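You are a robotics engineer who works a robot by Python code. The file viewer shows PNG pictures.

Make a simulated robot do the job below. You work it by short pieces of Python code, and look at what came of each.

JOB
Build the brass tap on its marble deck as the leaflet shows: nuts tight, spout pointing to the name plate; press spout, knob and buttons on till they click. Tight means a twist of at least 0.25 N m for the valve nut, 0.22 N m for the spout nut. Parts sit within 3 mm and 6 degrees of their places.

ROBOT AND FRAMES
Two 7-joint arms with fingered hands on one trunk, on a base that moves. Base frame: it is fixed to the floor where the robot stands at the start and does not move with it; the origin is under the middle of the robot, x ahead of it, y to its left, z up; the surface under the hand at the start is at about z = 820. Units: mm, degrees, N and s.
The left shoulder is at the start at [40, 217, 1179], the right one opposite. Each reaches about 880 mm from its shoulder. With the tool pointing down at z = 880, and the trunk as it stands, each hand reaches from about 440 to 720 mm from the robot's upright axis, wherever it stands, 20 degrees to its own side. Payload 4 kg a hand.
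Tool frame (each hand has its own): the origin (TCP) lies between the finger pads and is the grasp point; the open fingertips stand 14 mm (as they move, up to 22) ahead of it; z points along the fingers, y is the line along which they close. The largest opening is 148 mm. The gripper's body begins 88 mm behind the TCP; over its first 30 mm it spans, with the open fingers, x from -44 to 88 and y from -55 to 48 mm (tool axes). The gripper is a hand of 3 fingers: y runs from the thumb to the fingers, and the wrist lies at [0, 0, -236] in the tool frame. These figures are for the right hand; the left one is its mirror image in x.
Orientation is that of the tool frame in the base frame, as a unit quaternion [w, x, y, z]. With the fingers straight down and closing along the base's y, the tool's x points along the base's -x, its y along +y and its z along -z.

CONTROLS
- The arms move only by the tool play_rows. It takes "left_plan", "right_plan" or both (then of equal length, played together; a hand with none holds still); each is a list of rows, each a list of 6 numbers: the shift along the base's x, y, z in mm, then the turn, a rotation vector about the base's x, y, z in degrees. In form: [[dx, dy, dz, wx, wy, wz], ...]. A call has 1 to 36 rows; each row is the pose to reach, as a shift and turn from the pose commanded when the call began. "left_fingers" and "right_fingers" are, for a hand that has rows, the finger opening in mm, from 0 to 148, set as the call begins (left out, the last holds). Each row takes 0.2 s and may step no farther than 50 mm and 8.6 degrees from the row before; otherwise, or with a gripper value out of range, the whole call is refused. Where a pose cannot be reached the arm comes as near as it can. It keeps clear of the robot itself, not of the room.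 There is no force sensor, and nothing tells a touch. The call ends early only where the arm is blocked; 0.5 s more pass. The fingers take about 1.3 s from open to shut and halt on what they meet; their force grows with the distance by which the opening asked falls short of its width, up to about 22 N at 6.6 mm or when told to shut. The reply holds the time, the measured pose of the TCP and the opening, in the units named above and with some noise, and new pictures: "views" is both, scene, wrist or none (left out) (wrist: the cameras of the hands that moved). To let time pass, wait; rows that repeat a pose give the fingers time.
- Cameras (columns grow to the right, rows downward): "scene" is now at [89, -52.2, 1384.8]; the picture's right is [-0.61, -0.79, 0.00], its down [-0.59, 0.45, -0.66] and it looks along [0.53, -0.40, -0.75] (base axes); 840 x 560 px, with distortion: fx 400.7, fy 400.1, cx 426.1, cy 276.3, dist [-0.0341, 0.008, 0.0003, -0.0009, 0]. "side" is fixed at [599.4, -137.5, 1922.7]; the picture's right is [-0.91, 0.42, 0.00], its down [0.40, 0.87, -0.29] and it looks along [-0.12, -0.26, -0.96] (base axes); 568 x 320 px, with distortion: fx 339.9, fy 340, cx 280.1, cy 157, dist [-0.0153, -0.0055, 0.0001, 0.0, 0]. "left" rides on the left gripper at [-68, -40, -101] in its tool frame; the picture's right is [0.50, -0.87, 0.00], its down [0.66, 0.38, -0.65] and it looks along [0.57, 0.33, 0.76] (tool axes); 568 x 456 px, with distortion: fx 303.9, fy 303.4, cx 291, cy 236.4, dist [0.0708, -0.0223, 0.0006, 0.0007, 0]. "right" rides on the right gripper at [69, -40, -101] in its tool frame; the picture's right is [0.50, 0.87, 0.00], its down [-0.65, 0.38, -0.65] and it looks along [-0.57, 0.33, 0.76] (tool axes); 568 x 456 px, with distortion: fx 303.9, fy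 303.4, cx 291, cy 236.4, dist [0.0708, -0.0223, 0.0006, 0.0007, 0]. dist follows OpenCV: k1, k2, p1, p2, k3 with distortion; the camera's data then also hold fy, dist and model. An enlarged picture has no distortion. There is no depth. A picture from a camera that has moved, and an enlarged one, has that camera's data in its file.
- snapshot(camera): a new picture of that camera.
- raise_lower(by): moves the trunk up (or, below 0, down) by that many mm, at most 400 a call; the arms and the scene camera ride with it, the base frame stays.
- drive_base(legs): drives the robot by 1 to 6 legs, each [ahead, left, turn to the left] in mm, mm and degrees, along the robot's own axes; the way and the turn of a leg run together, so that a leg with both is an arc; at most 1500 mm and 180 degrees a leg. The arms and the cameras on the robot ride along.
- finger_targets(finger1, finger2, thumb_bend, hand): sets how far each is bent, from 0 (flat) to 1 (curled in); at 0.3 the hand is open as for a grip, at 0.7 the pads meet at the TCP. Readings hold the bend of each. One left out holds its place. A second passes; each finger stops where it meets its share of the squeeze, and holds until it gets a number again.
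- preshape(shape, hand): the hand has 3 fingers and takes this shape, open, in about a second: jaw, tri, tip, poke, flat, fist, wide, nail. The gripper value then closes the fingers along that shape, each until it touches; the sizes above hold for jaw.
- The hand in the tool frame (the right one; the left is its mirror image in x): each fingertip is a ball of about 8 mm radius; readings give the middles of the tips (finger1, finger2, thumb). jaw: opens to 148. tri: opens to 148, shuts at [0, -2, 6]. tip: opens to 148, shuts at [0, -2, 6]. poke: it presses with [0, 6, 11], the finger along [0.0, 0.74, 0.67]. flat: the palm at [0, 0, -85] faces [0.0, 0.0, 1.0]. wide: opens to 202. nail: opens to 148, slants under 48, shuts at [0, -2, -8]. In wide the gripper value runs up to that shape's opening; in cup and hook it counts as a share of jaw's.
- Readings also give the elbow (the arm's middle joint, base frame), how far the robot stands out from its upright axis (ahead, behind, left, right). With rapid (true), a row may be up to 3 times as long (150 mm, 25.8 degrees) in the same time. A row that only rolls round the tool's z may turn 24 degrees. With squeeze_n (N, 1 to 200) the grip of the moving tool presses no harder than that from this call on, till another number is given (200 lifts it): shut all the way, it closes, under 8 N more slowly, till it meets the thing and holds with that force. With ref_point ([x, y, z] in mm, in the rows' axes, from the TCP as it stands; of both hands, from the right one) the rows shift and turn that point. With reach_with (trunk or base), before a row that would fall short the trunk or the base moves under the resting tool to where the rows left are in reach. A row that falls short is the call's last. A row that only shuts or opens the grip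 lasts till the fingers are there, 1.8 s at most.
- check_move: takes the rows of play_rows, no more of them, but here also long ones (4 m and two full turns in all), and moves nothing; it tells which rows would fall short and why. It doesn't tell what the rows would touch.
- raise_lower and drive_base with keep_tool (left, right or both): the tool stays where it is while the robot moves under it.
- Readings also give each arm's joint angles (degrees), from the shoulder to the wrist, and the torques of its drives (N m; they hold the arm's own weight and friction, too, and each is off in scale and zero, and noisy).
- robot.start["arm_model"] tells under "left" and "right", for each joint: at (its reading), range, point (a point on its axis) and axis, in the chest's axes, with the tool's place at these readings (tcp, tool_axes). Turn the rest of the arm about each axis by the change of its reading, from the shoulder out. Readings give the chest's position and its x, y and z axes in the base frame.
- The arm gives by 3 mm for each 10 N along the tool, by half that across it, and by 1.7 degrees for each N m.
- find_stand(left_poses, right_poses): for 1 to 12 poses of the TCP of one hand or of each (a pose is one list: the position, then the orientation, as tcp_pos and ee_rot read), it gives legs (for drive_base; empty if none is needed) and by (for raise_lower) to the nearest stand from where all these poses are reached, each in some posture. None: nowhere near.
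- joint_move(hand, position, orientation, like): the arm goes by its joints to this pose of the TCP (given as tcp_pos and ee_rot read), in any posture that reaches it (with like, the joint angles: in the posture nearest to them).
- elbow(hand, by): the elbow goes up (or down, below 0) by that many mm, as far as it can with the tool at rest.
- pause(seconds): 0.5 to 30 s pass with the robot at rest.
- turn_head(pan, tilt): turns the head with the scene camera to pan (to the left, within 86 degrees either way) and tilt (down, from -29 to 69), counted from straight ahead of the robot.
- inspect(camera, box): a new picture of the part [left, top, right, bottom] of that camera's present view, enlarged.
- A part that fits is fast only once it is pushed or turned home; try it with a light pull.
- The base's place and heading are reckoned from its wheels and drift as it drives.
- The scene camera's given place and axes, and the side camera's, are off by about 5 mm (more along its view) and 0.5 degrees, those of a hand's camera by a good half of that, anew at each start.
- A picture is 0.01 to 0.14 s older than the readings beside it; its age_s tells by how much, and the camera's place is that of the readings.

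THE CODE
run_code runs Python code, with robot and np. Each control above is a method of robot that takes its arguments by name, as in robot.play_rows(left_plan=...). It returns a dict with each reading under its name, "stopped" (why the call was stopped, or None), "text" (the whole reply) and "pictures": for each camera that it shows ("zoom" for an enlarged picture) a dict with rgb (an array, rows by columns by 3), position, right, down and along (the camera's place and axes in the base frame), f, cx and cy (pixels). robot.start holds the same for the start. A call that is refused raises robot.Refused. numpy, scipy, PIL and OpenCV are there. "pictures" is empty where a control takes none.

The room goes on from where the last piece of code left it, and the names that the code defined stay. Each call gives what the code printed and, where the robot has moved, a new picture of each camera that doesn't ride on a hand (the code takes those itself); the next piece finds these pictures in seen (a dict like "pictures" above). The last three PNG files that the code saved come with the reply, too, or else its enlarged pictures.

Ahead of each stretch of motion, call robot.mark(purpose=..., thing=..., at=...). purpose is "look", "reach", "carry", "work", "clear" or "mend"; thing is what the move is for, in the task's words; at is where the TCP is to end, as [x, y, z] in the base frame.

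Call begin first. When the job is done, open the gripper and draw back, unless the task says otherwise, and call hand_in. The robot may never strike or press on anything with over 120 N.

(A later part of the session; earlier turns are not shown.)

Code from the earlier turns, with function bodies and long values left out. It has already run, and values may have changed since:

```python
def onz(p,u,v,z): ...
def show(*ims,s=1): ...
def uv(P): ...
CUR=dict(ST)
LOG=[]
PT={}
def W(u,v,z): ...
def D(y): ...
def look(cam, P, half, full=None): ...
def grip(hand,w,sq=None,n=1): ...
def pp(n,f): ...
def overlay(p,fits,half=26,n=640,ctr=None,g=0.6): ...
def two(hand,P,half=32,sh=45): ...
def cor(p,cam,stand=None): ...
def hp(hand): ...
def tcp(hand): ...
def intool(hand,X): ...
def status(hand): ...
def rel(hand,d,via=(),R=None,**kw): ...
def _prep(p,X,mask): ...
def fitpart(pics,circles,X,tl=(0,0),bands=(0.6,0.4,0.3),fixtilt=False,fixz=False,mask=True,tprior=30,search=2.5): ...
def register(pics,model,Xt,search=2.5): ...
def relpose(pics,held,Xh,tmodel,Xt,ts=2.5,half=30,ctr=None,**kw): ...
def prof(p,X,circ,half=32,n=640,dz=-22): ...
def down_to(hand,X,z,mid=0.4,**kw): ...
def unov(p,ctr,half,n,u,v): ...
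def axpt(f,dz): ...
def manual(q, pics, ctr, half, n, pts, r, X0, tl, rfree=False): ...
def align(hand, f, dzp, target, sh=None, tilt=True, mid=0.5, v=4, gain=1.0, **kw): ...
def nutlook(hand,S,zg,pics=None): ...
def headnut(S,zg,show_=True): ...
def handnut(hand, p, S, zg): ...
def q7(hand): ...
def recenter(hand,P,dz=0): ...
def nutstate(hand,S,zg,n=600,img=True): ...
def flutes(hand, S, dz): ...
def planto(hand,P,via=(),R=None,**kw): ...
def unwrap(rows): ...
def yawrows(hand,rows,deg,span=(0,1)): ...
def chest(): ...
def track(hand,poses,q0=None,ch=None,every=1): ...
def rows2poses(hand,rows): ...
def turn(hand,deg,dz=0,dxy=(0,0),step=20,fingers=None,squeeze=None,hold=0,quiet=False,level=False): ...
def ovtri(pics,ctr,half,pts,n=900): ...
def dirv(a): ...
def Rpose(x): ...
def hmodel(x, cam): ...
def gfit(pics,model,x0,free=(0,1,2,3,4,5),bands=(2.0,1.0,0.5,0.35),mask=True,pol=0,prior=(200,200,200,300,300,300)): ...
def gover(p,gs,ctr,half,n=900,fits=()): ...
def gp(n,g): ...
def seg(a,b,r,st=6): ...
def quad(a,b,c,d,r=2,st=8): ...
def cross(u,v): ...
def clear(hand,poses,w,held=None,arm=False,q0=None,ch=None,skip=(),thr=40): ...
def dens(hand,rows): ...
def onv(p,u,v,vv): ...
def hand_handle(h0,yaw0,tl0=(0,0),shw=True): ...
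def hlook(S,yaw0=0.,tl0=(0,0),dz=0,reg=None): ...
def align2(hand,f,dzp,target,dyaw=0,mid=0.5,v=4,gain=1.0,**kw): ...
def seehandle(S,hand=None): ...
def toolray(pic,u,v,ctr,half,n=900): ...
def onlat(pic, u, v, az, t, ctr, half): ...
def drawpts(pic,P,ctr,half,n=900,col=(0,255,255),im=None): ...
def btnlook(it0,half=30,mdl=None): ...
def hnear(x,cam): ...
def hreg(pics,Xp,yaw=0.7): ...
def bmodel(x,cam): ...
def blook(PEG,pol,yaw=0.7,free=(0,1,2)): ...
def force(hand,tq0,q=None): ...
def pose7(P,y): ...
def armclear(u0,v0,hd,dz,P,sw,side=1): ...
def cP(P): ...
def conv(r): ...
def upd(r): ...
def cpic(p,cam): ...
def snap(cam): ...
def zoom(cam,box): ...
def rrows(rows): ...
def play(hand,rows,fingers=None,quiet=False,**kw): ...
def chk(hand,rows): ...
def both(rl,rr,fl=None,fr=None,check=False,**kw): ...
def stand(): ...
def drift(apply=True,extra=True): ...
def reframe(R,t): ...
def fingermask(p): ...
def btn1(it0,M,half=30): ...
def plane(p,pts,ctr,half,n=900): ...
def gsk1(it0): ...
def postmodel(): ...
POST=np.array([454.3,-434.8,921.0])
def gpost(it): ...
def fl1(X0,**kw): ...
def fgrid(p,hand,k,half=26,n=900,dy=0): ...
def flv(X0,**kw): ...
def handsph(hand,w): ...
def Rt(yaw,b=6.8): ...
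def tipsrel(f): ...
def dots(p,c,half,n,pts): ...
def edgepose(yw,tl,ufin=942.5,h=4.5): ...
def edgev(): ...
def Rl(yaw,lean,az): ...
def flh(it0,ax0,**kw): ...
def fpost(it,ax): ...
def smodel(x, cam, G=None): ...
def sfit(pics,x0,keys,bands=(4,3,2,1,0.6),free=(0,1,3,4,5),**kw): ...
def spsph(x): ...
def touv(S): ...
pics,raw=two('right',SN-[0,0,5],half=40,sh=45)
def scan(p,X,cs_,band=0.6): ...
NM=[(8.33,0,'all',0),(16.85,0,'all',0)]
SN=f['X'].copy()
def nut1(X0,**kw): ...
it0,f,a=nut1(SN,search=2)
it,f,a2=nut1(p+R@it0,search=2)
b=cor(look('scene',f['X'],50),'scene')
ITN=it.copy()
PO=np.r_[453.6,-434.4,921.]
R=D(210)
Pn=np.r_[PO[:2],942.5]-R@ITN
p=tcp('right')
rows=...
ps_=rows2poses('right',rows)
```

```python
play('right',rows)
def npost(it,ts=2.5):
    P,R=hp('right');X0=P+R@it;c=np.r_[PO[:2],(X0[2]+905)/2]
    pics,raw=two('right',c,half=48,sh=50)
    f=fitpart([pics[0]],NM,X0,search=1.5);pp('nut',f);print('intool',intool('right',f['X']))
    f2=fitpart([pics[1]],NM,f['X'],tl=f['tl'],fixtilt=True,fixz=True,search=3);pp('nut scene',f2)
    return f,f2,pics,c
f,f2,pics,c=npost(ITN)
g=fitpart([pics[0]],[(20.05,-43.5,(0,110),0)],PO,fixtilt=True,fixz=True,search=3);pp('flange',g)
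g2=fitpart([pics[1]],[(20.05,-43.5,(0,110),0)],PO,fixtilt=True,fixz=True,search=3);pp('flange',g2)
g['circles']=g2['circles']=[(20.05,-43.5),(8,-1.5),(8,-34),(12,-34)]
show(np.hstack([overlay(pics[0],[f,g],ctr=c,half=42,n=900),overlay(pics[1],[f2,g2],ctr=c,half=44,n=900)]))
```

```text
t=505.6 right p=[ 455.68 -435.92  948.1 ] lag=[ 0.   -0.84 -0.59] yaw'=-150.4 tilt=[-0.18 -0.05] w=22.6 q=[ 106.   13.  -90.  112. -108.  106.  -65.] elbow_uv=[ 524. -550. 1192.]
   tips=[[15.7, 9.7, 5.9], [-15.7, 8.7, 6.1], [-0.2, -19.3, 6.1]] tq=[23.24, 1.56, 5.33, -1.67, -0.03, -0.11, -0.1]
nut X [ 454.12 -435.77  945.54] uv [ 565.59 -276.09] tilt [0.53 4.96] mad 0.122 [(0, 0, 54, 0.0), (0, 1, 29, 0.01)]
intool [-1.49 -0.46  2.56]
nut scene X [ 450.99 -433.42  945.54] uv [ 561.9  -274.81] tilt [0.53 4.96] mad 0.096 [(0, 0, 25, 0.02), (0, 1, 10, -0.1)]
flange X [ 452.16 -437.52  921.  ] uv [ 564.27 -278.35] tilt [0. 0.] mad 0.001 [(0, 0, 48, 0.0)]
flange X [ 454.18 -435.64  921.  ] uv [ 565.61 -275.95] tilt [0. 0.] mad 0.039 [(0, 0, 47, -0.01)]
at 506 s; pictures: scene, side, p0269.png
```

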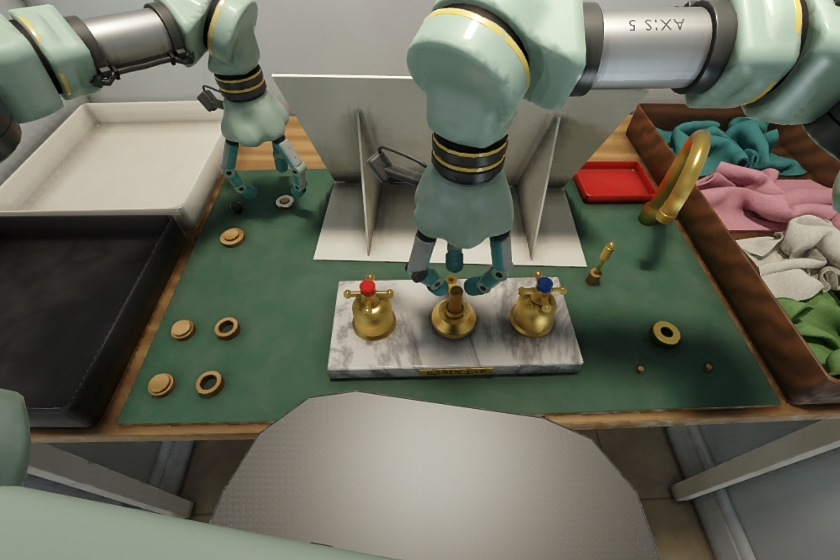

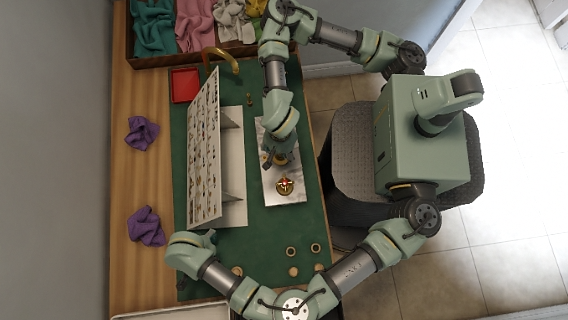

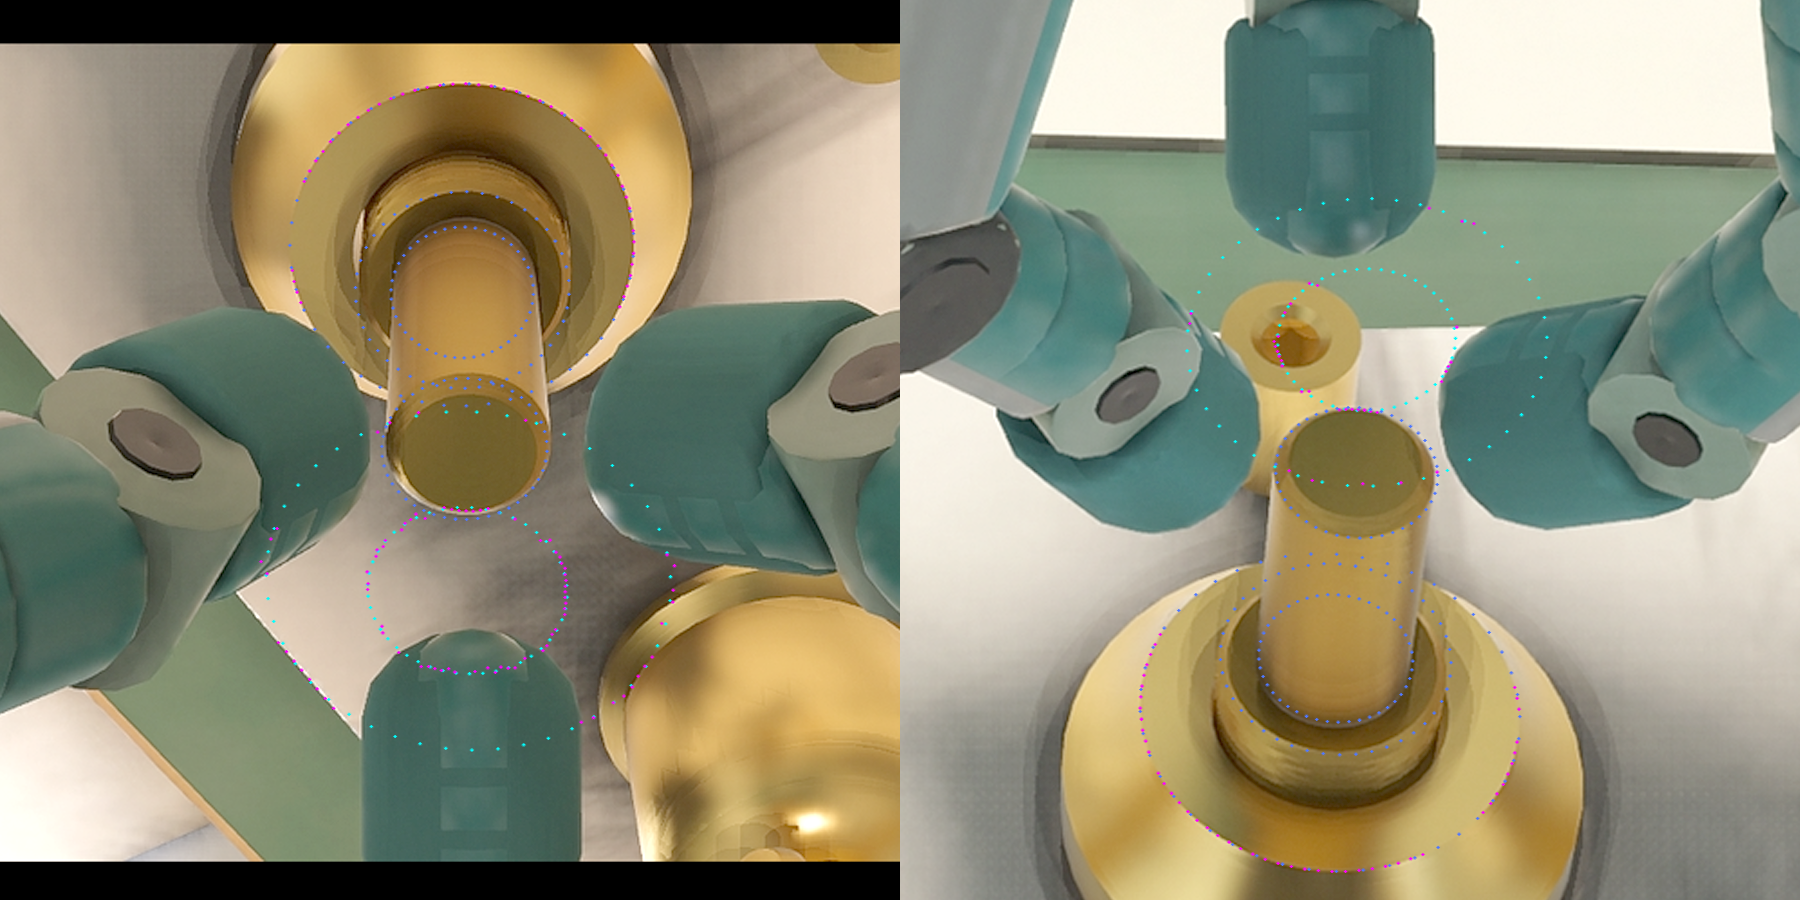

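```python
s=cor(snap('scene'),'scene');X0=onz(s,666,331,840.4);print(uv(X0))
pa=cor(look('scene',X0,45),'scene');pb=cor(look('side',X0,60),'side')
fa=fitpart([pa],NM,X0,fixtilt=True,fixz=True,search=4);pp('nut',fa)
fb=fitpart([pb],NM,fa['X'],fixtilt=True,fixz=True,search=4);pp('nut',fb)
show(np.hstack([overlay(pa,[fa],half=32,n=900),overlay(pb,[fb],half=32,n=900)]))
last=None
for c in LOG:
    for h in('left','right'):
        if c.get(h+'_shape')=='nail':
            k=(h,round(c[h+'_width']))
            if h=='right' or c['time']<400:
                if k!=last and True: print(c['time'],h,np.round(c[h+'_tcp_pos'],1),c[h+'_width'],c[h+'_fingertips'])
                last=k
print([k for k in CUR])
```

```text
[ 551.17 -560.33  840.4 ]
nut X [ 352.08 -702.03  840.4 ] uv [ 549.83 -560.79] tilt [0. 0.] mad 0.123 [(0, 0, 90, -0.1), (0, 1, 78, -0.07)]
nut X [ 347.3 -703.7  840.4] uv [ 545.79 -563.84] tilt [0. 0.] mad 0.305 [(0, 0, 36, 0.01), (0, 1, 35, 0.16)]
276.5 left [ 427.9 -546.4  977.4] 136.3 [[-69.7, 40.3, 5.9], [69.0, 40.0, 6.1], [-0.1, -80.3, 5.9]]
281.1 left [540.  -70.4 871.5] 29.3 [[-19.0, 11.0, -8.1], [18.2, 11.2, -8.0], [0.7, -21.9, -7.6]]
286.9 left [538.8 -71.2 828.5] 15.6 [[-12.5, 7.4, -9.2], [13.3, 7.3, -8.8], [-0.4, -16.4, -9.2]]
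288.7 left [540.  -71.4 875.4] 15.1 [[-11.4, 7.2, -8.7], [13.3, 7.3, -8.8], [0.1, -15.6, -7.6]]
292.7 left [ 485.3 -338.8  935.9] 15.7 [[-12.1, 7.8, -9.3], [13.3, 7.3, -8.8], [-0.6, -15.1, -10.4]]
296.7 left [ 485.7 -339.2  923.6] 15.1 [[-11.5, 7.5, -9.9], [12.0, 6.9, -8.8], [0.2, -14.8, -9.2]]
297.7 left [ 483.7 -339.9  922.8] 16.1 [[-11.5, 7.5, -9.9], [11.8, 7.0, -9.7], [0.2, -14.8, -9.2]]
299.3 left [ 482.8 -339.5  926.8] 13.8 [[-11.5, 7.5, -9.9], [11.8, 6.8, -9.0], [0.2, -14.8, -9.2]]
303.0 left [ 484.9 -338.7  999. ] 28.0 [[-19.0, 11.0, -8.2], [18.6, 10.9, -8.6], [-0.6, -22.1, -7.6]]
317.5 left [ 806.5 -492.7  828.4] 16.2 [[-14.8, 8.6, -8.2], [11.4, 7.1, -9.1], [0.9, -14.2, -9.4]]
324.8 left [ 424.2 -535.1 1186.3] 0.1 [[-6.8, 4.4, -7.0], [5.9, 3.7, -6.6], [0.0, -7.3, -6.1]]
329.3 left [ 806.  -495.9  867.3] 27.7 [[-19.6, 10.5, -7.9], [19.0, 10.8, -8.0], [0.1, -21.3, -8.1]]
332.8 left [ 802.8 -497.6  828.9] 15.6 [[-13.3, 7.6, -8.9], [12.7, 6.7, -9.0], [0.4, -15.1, -9.4]]
334.1 left [ 803.3 -496.2  840.5] 14.1 [[-13.3, 7.6, -8.9], [11.2, 6.6, -8.6], [0.2, -14.1, -9.7]]
361.2 left [ 421.3 -533.5  924. ] 16.0 [[-12.5, 7.6, -9.8], [12.5, 6.9, -9.8], [0.1, -13.8, -9.6]]
362.4 left [ 419.9 -533.2  925.8] 14.6 [[-12.8, 7.1, -9.4], [13.1, 7.0, -9.5], [-0.1, -13.9, -8.7]]
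365.0 left [ 422.4 -533.2  922.3] 27.5 [[-19.6, 10.6, -7.9], [19.0, 11.3, -8.1], [0.1, -21.7, -7.7]]
['stopped', 'text', 'time', 'left_tcp_pos', 'left_ee_rot', 'left_width', 'left_shape', 'left_bend', 'left_fingertips', 'left_joint angles', 'left_joint torques', 'left_elbow', 'right_tcp_pos', 'right_ee_rot', 'right_width', 'right_shape', 'right_bend', 'right_fingertips', 'right_joint angles', 'right_joint torques', 'right_elbow', 'trunk travel left (down, up)', 'robot x, y, heading', 'stands out', 'chest position', 'chest axes', 'head pan, tilt', 'pictures', 'arm_model', "left joints allow a turn about the tool's z of", "right joints allow a turn about the tool's z of"]
at 506 s; pictures: p0270.png
```

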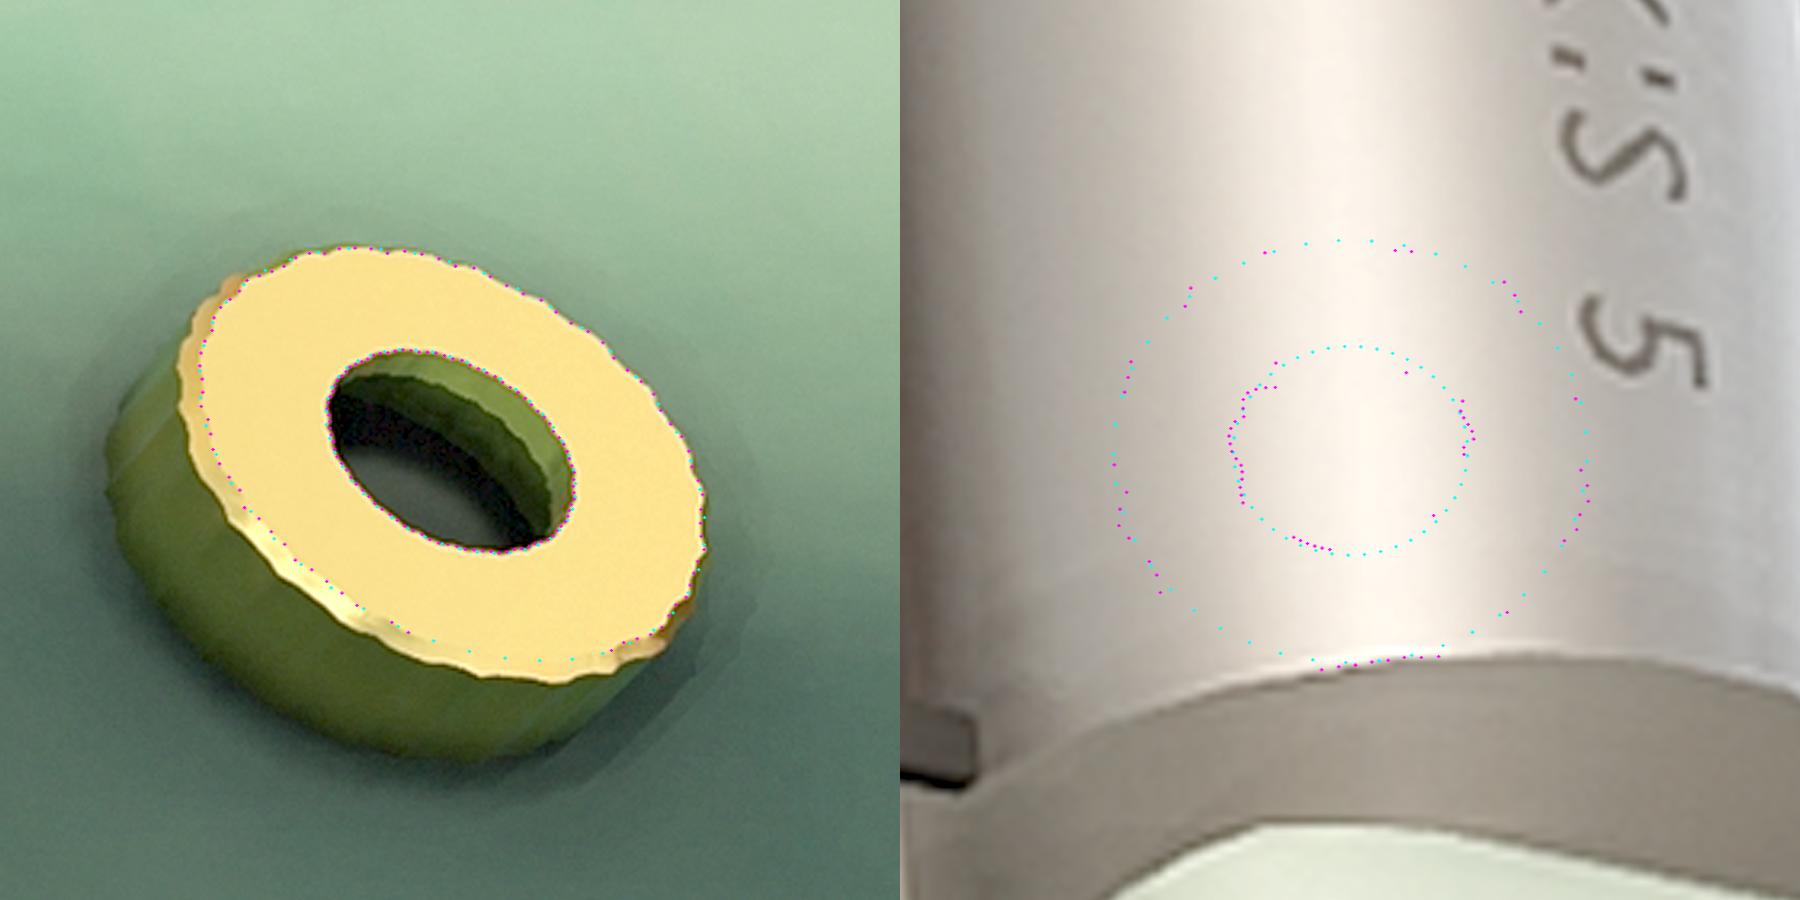

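```python
SN=fa['X'].copy();PT['snut']=SN.copy()
robot.mark(purpose='mend',thing='spout nut',at=[float(SN[0]),float(SN[1]),855])
upd(robot.preshape(shape='nail',hand='right'));status('right')
p=tcp('right')
rows=planto('right',np.r_[SN[:2],856],via=[np.r_[p[:2],975],W(555,-440,972),np.r_[SN[:2],925]],R=D(210),v=36,w=7,blend=45)
ps_=rows2poses('right',rows);print(len(rows));track('right',ps_,every=3);c=clear('right',ps_[:3],130,arm=True);c=clear('right',ps_[3:],60,arm=True);chk('right',rows)
```

```text
t=506.5 right p=[ 455.66 -435.93  948.12] lag=[ 0.   -0.94 -0.69] yaw'=-150.4 tilt=[-0.19 -0.06] w=137.8 q=[ 106.   13.  -90.  112. -108.  106.  -65.] elbow_uv=[ 523. -550. 1189.]
   tips=[[68.4, 39.0, 7.6], [-66.6, 39.8, 7.2], [0.0, -80.0, 7.7]] tq=[23.68, 0.94, 5.41, -1.79, 0.0, -0.04, -0.05]
13
0 [ 566. -275.  962.] [ 108.   14.  -90.  111. -106.  107.  -67.] 0.0 elbow [ 522. -550. 1198.]
3 [ 560. -363.  973.] [ 110.   28.  -91.  117. -105.  109.  -75.] 0.0 elbow [ 480. -630. 1203.]
6 [ 553. -465.  961.] [ 111.   44.  -96.  121. -107.  109.  -89.] 0.0 elbow [ 414. -706. 1190.]
9 [ 549. -555.  914.] [ 109.   57. -103.  120. -113.  106. -102.] 0.0 elbow [ 355. -754. 1157.]
12 [ 549. -560.  856.] [ 102.   57. -105.  120. -117.   99.  -98.] 0.0 elbow [ 356. -758. 1127.]
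{'valveL': (34.7, 0, [527, -207, 952]), 'valveR': (37.6, 0, [526, -342, 953])}
{'valveR': (31.9, 2, [534, -394, 960]), 'spout': (35.7, 6, [618, -555, 955])}
13 every row is in reach
at 507 s; pictures: scene, side
```

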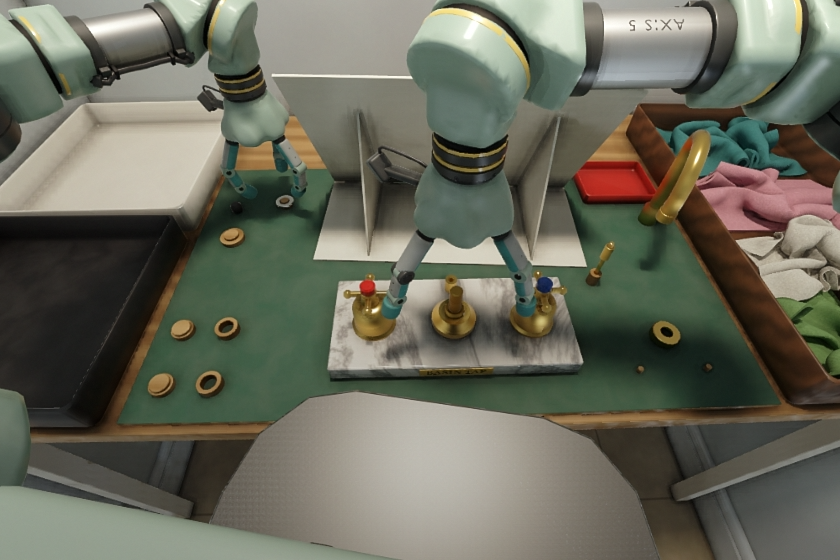

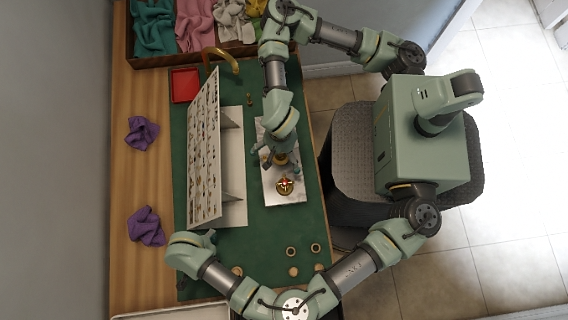

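```python
play('right',rows,45)
pics,raw=two('right',SN-[0,0,3],half=45,sh=50)
f=fitpart([pics[0]],NM,SN,fixtilt=True,fixz=True,search=4);pp('hand',f)
f2=fitpart([pics[1]],NM,SN,fixtilt=True,fixz=True,search=4);pp('scene',f2)
f3=fitpart([pics[0]],NM,f['X'],fixtilt=True,search=2);pp('hand z',f3)
show(np.hstack([overlay(pics[0],[f],half=42,n=900),overlay(pics[1],[f2],half=48,n=900)]))
```

```text
t=510.4 right p=[ 351.93 -700.44  857.28] lag=[ 0.73 -0.44  0.27] yaw'=-150.4 tilt=[-0.11 -0.1 ] w=47.0 q=[ 102.   57. -105.  121. -117.  100.  -97.] elbow_uv=[ 357. -759. 1129.]
   tips=[[26.0, 14.8, -7.8], [-25.7, 15.3, -8.6], [0.0, -30.7, -7.6]] tq=[19.94, -2.64, 5.42, -0.98, 0.05, 0.04, -0.03]
hand X [ 349.6  -702.26  840.4 ] uv [ 547.54 -561.77] tilt [0. 0.] mad 0.090 [(0, 0, 86, -0.06), (0, 1, 70, 0.01)]
scene X [ 352.18 -702.03  840.4 ] uv [ 549.93 -560.76] tilt [0. 0.] mad 0.081 [(0, 0, 46, -0.02), (0, 1, 31, 0.04)]
hand z X [ 349.42 -702.44  840.02] uv [ 547.43 -562.  ] tilt [0. 0.] mad 0.062 [(0, 0, 86, -0.03), (0, 1, 70, 0.06)]
at 510 s; pictures: scene, side, p0271.png
```

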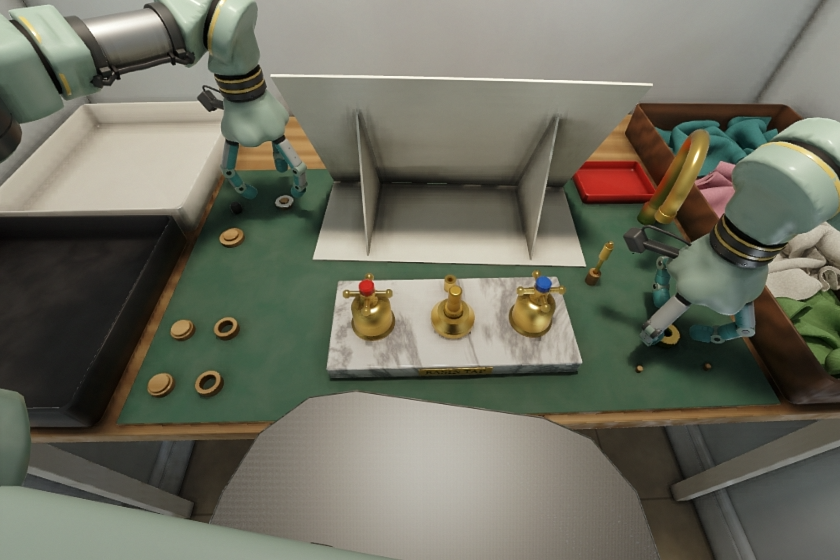

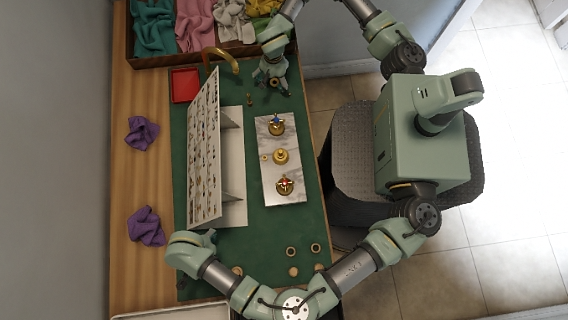

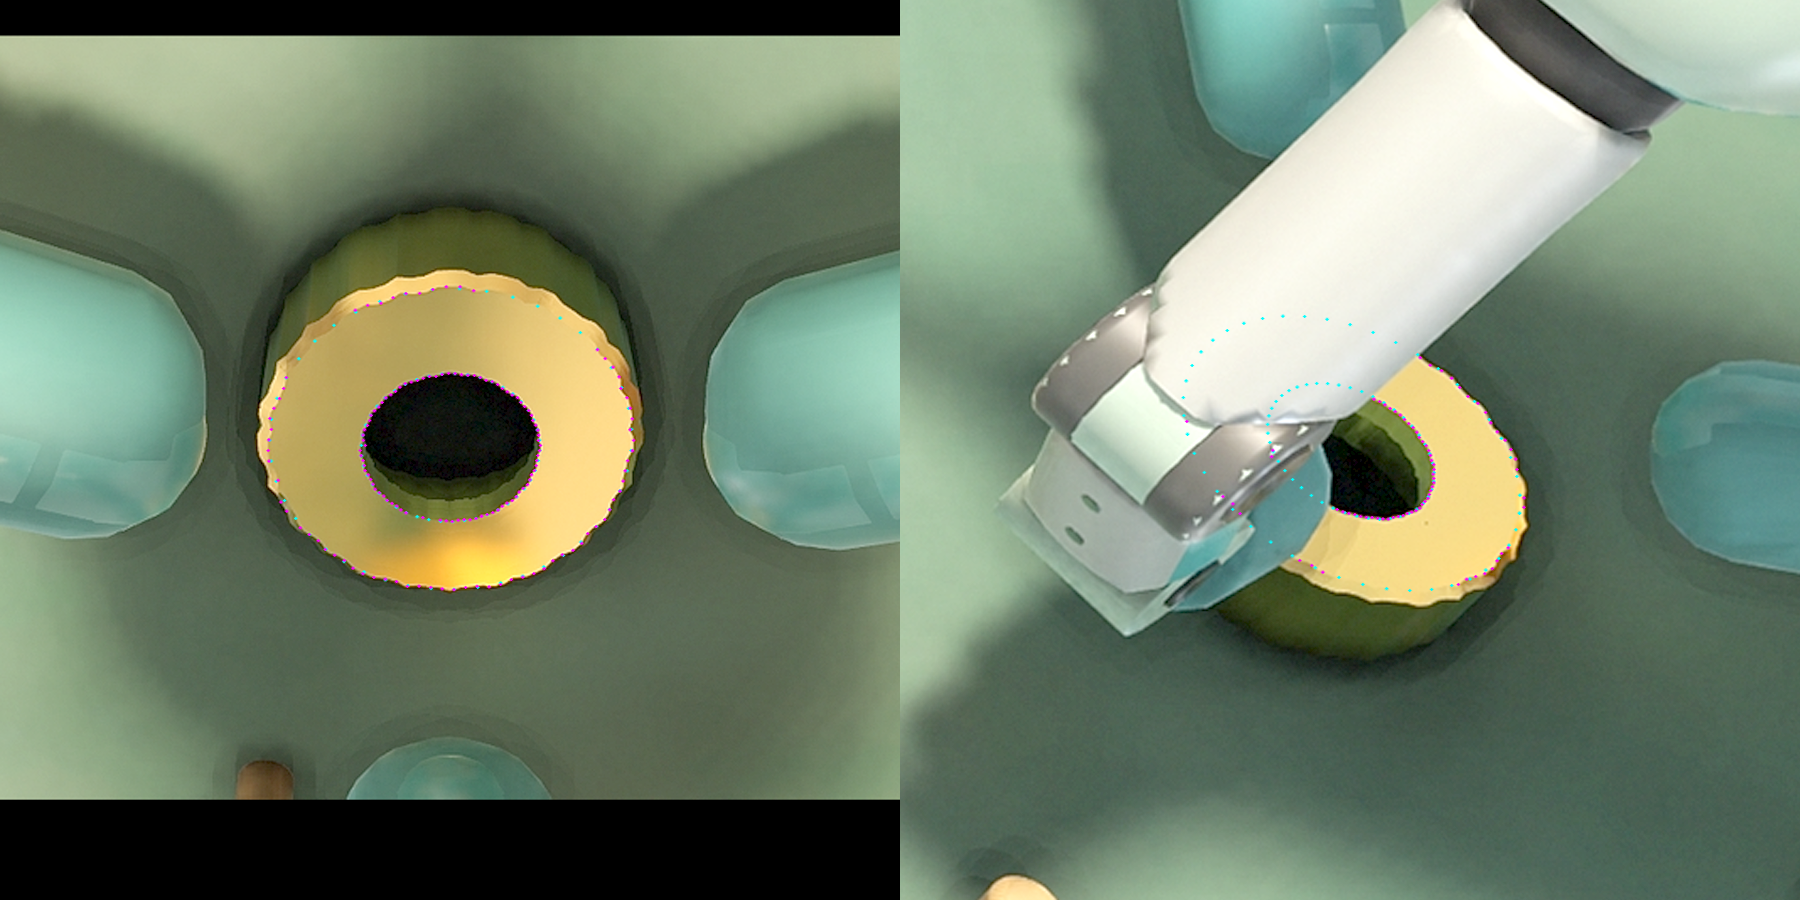

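```python
SN=f['X'].copy()
robot.mark(purpose='mend',thing='spout nut',at=[float(SN[0]),float(SN[1]),828.8])
down_to('right',SN+[0.3,0.4,0],829.0,v=8,mid=0.3)
it,f,a=nut1(SN,fixtilt=True,search=2)
b=cor(look('scene',SN,50),'scene')
show(np.hstack([overlay(a,[f],half=40,n=900),overlay(b,[],ctr=SN,half=48,n=900)]))
```

```text
shift [ -2.03  -1.42 -28.28]
t=512.1 right p=[ 349.36 -703.56  828.08] lag=[ 1.26 -1.32 -0.85] yaw'=-150.4 tilt=[-0.19 -0.01] w=46.8 q=[  99.   57. -106.  121. -120.   96.  -95.] elbow_uv=[ 355. -762. 1114.]
   tips=[[25.9, 15.3, -8.9], [-25.7, 15.3, -8.6], [0.0, -30.7, -7.6]] tq=[18.85, -1.56, 5.17, -0.45, 0.0, -0.07, -0.07]
hand X [ 349.39 -704.34  839.21] uv [ 547.98 -563.81] tilt [0. 0.] mad 0.062 [(0, 0, 87, -0.02), (0, 1, 79, 0.04)]
intool [ -0.17   0.76 -11.13]
at 512 s; pictures: scene, side, p0272.png
```

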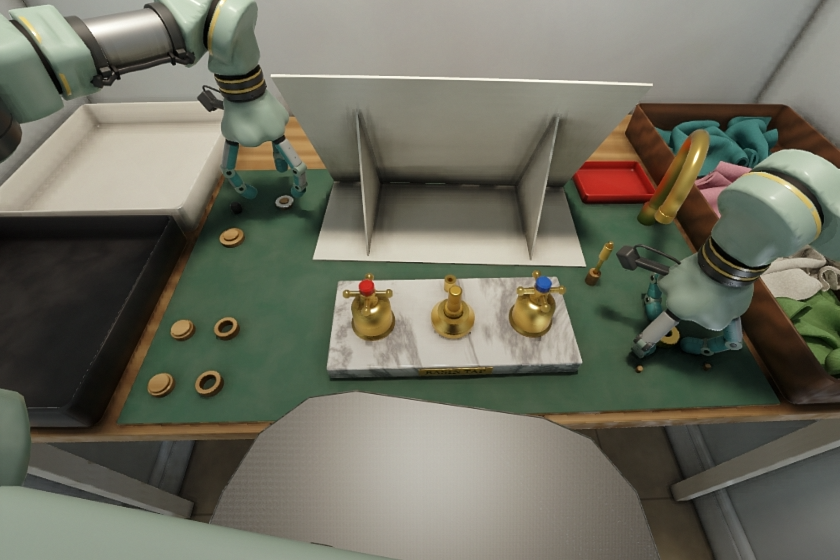

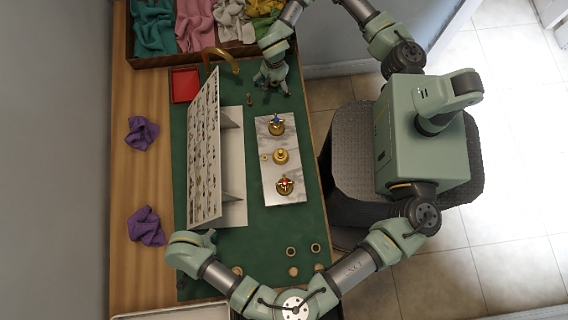

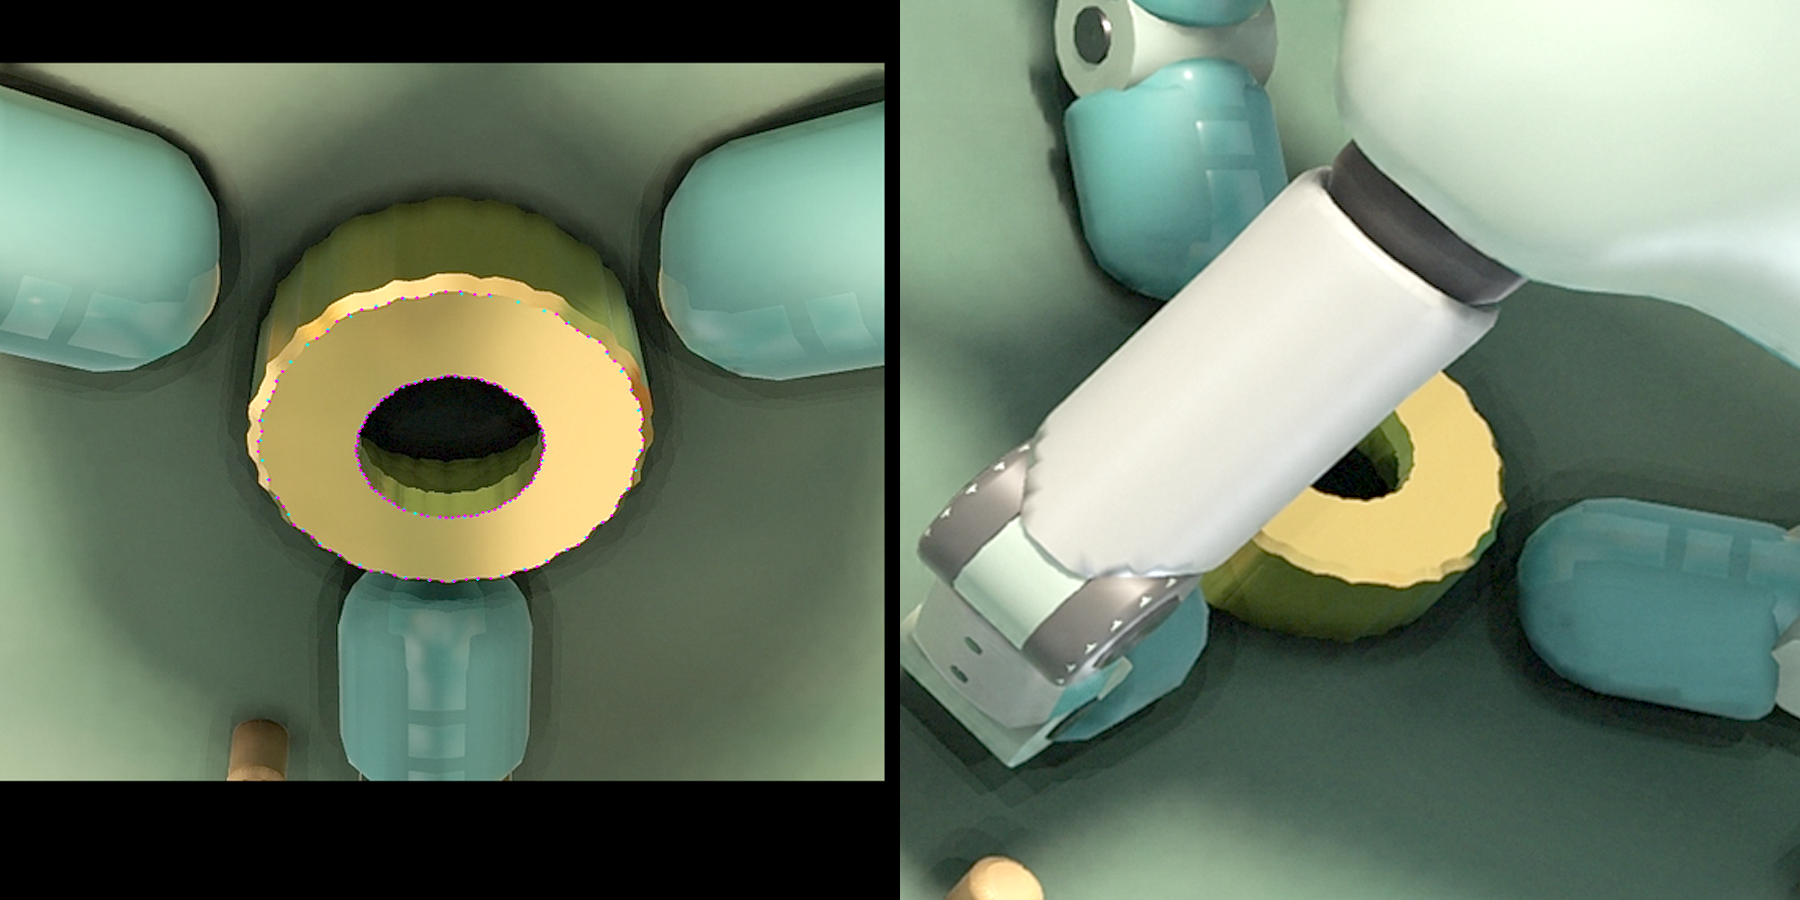

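```python
grip('right',20,sq=8,n=3)
it0,f,a=nut1(SN,search=2)
robot.mark(purpose='carry',thing='spout nut',at=[float(POST[0]),float(POST[1]),932])
rel('right',[0,0,24],v=6)
p,R=hp('right');it,f,a2=nut1(p+R@it0,search=2)
b=cor(look('scene',f['X'],50),'scene')
show(np.hstack([overlay(a2,[f],half=40,n=900),overlay(b,[],ctr=f['X'],half=48,n=900)]))
```

```text
t=513.0 right p=[ 349.47 -702.51  828.07] lag=[ 1.56 -0.12  0.85] yaw'=-150.4 tilt=[-0.31 -0.09] w=34.0 q=[  99.   57. -106.  121. -120.   96.  -95.] elbow_uv=[ 359. -761. 1114.]
   tips=[[19.3, 11.4, -10.0], [-20.1, 11.3, -9.4], [0.2, -24.5, -9.2]] tq=[18.75, -1.82, 5.07, -0.24, 0.09, -0.09, -0.07]
hand X [ 348.44 -700.92  839.11] uv [ 546.03 -560.85] tilt [ 0.56 -0.19] mad 0.063 [(0, 0, 82, -0.02), (0, 1, 79, 0.04)]
intool [ -0.75  -1.76 -11.04]
t=514.8 right p=[ 350.14 -702.53  851.99] lag=[ 0.66 -0.22  0.05] yaw'=-150.5 tilt=[-0.23 -0.09] w=33.7 q=[ 102.   57. -105.  122. -118.   99.  -97.] elbow_uv=[ 353. -760. 1125.]
   tips=[[19.3, 11.4, -10.0], [-20.1, 11.3, -9.4], [0.2, -24.5, -9.2]] tq=[20.17, -1.5, 5.52, -0.73, 0.04, 0.03, -0.09]
hand X [ 349.39 -700.46  862.85] uv [ 546.79 -560.12] tilt [ 0.86 -0.13] mad 0.079 [(0, 0, 88, -0.02), (0, 1, 76, 0.04)]
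intool [ -0.36  -2.17 -10.86]
at 515 s; pictures: scene, side, p0273.png
```

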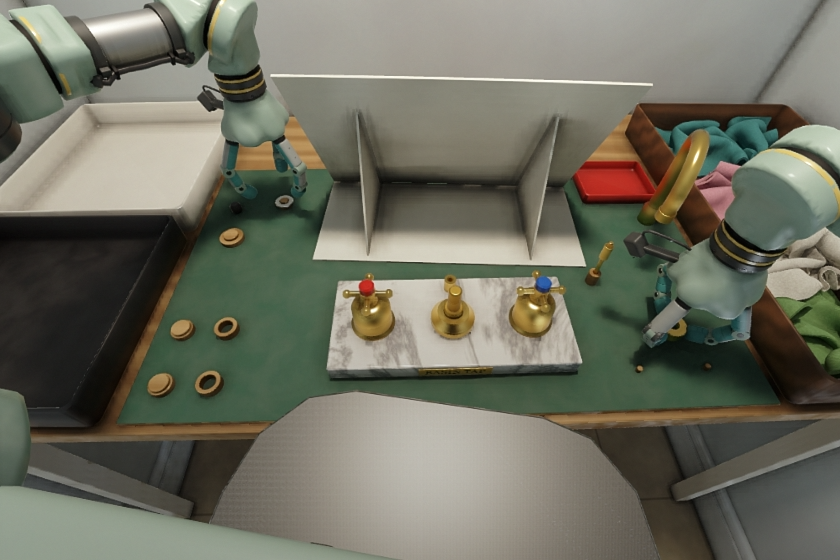

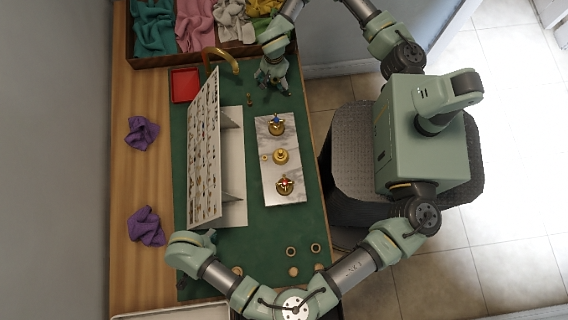

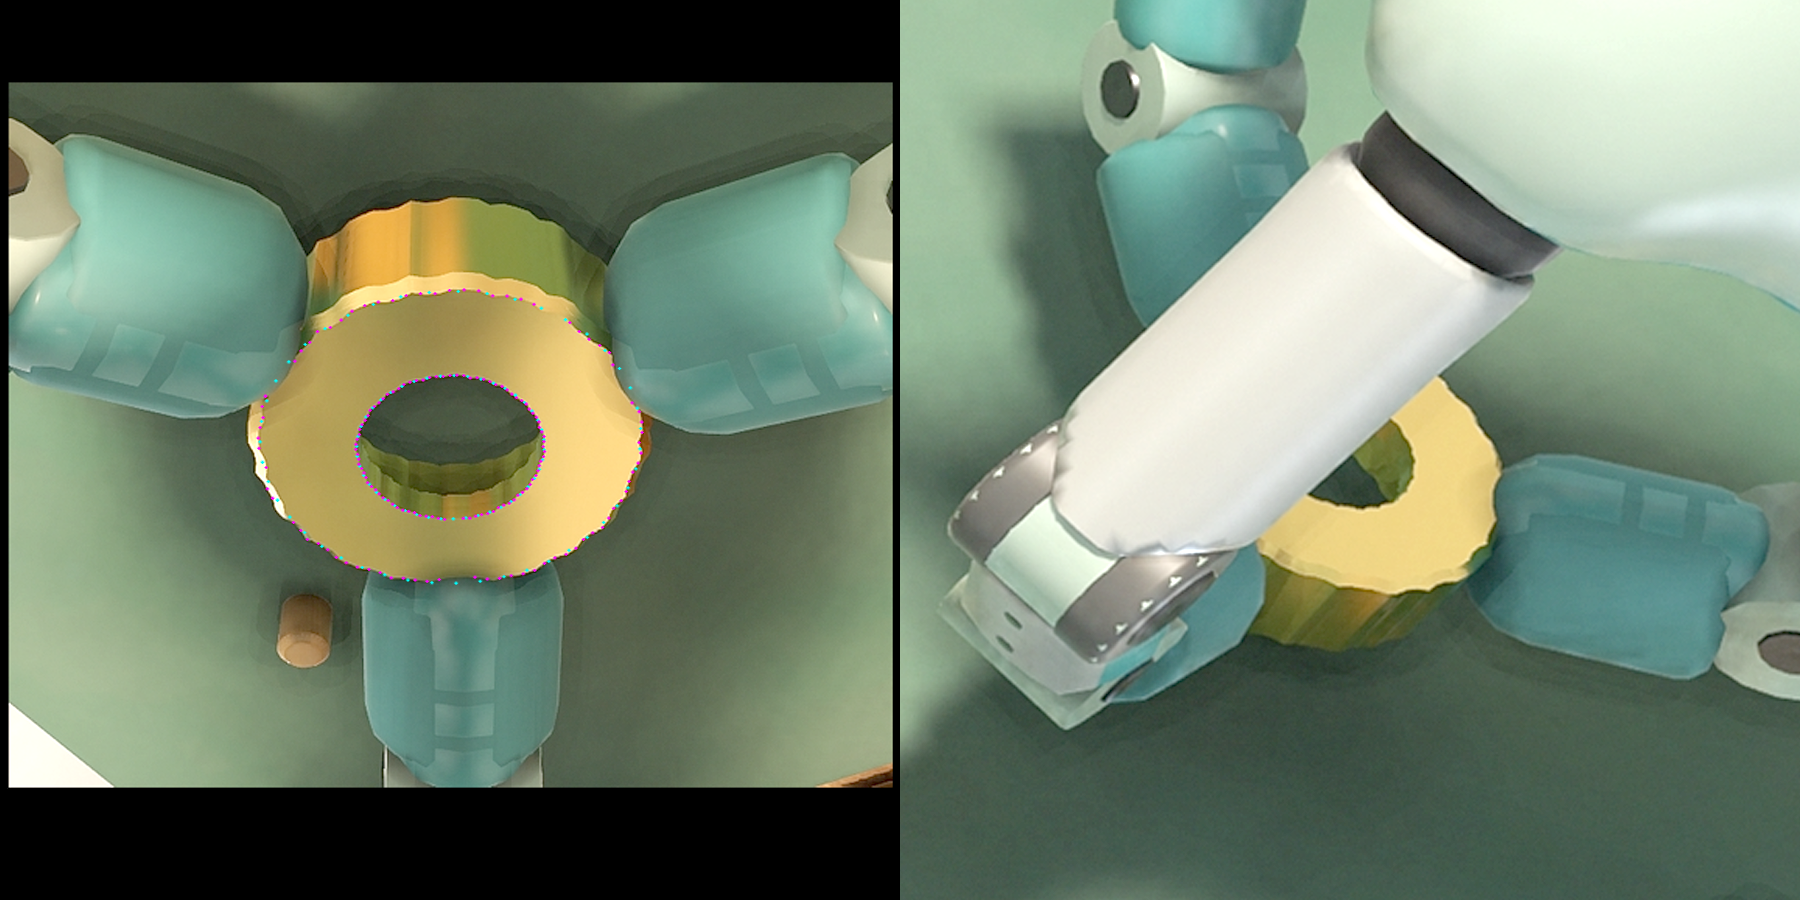

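```python
ITN=it.copy()
rel('right',[0,0,0]+(W(552,-545,945)-tcp('right')),via=[[0,0,70]],v=9,fingers=20,squeeze=12,blend=25)
p,R=hp('right');it,f,a2=nut1(p+R@ITN,search=2)
show(overlay(a2,[f],half=40,n=800))
```

```text
t=517.7 right p=[ 359.85 -687.44  945.74] lag=[ 1.53 -0.5  -0.36] yaw'=-150.5 tilt=[-0.2  -0.06] w=32.2 q=[ 113.   54. -101.  119. -111.  110. -101.] elbow_uv=[ 362. -751. 1173.]
   tips=[[19.3, 11.4, -10.0], [-18.8, 11.0, -9.9], [0.2, -24.5, -9.2]] tq=[20.25, -4.23, 5.5, -2.05, 0.04, 0.04, -0.1]
hand X [ 358.88 -685.71  956.15] uv [ 551.31 -543.17] tilt [-0.04  0.72] mad 0.083 [(0, 0, 76, -0.02), (0, 1, 65, 0.08)]
intool [ -0.64  -1.89 -10.41]
at 518 s; pictures: scene, side, p0274.png
```

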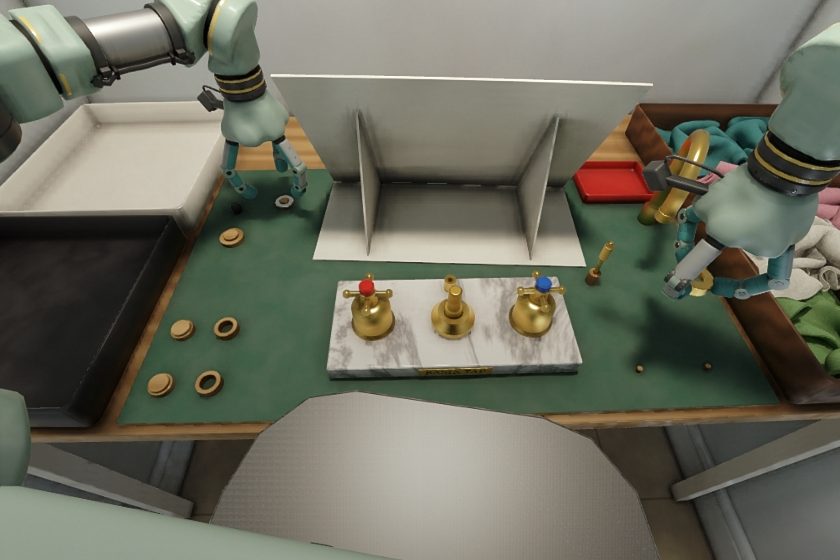

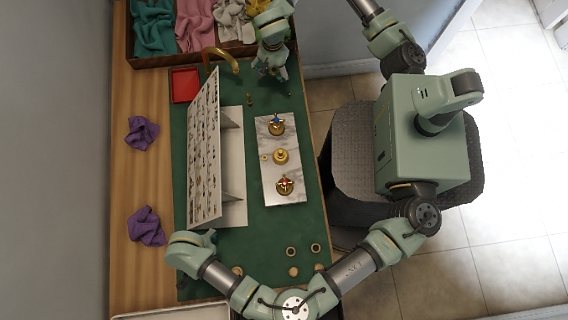

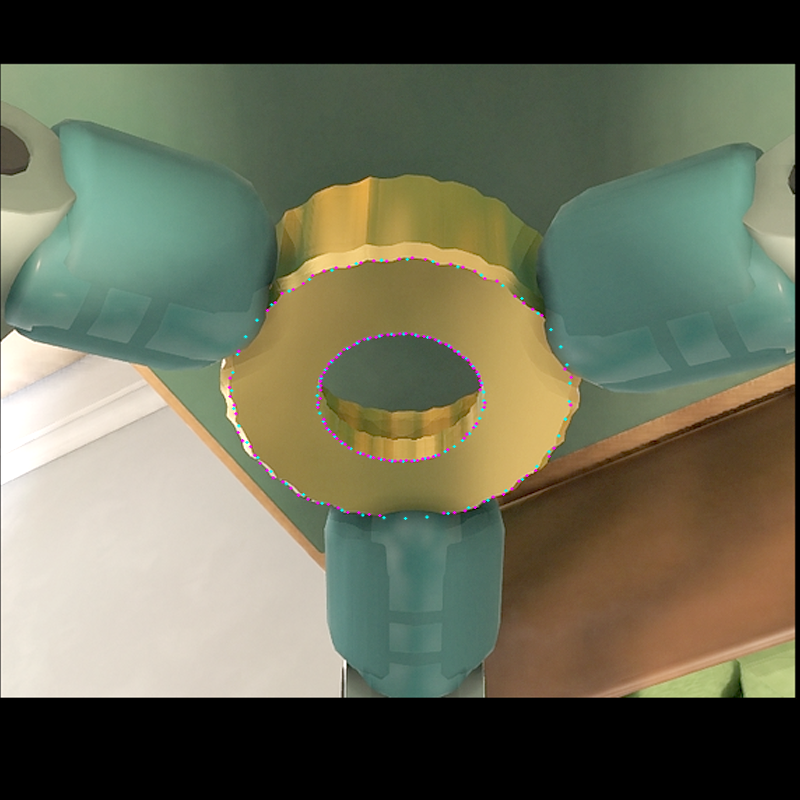

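```python
X=f['X'];b=cor(look('scene',X-[0,0,5],45),'scene')
f2=fitpart([b],NM,X,tl=f['tl'],fixtilt=True,fixz=True,search=4);pp('scene',f2)
p,R=hp('right');T=np.array(CUR['right_fingertips'])
sh=f2['X']-X
show(np.hstack([dots(a2,X-[0,0,5],34,950,[p+R@t for t in T]),dots(b,f2['X']-[0,0,5],40,950,[p+R@t+sh for t in T])]))
for i in range(4):
    it,f,a2=nut1(p+R@ITN,search=2)
```

```text
scene X [ 360.43 -684.34  956.15] uv [ 552.37 -541.4 ] tilt [-0.04  0.72] mad 0.063 [(0, 0, 47, -0.01), (0, 1, 35, 0.04)]
hand X [ 358.65 -685.91  955.79] uv [ 551.16 -543.44] tilt [0.19 0.95] mad 0.070 [(0, 0, 76, -0.02), (0, 1, 65, 0.07)]
intool [ -0.9   -1.74 -10.05]
hand X [ 358.73 -685.84  955.92] uv [ 551.21 -543.34] tilt [0.12 0.9 ] mad 0.074 [(0, 0, 77, -0.02), (0, 1, 65, 0.08)]
intool [ -0.81  -1.79 -10.18]
hand X [ 358.8  -685.77  956.04] uv [ 551.26 -543.25] tilt [0.07 0.75] mad 0.082 [(0, 0, 76, -0.02), (0, 1, 66, 0.08)]
intool [ -0.72  -1.85 -10.3 ]
hand X [ 358.79 -685.77  956.03] uv [ 551.25 -543.26] tilt [0.06 0.78] mad 0.084 [(0, 0, 76, -0.02), (0, 1, 66, 0.08)]
intool [ -0.73  -1.85 -10.29]
at 518 s; pictures: p0275.png
```

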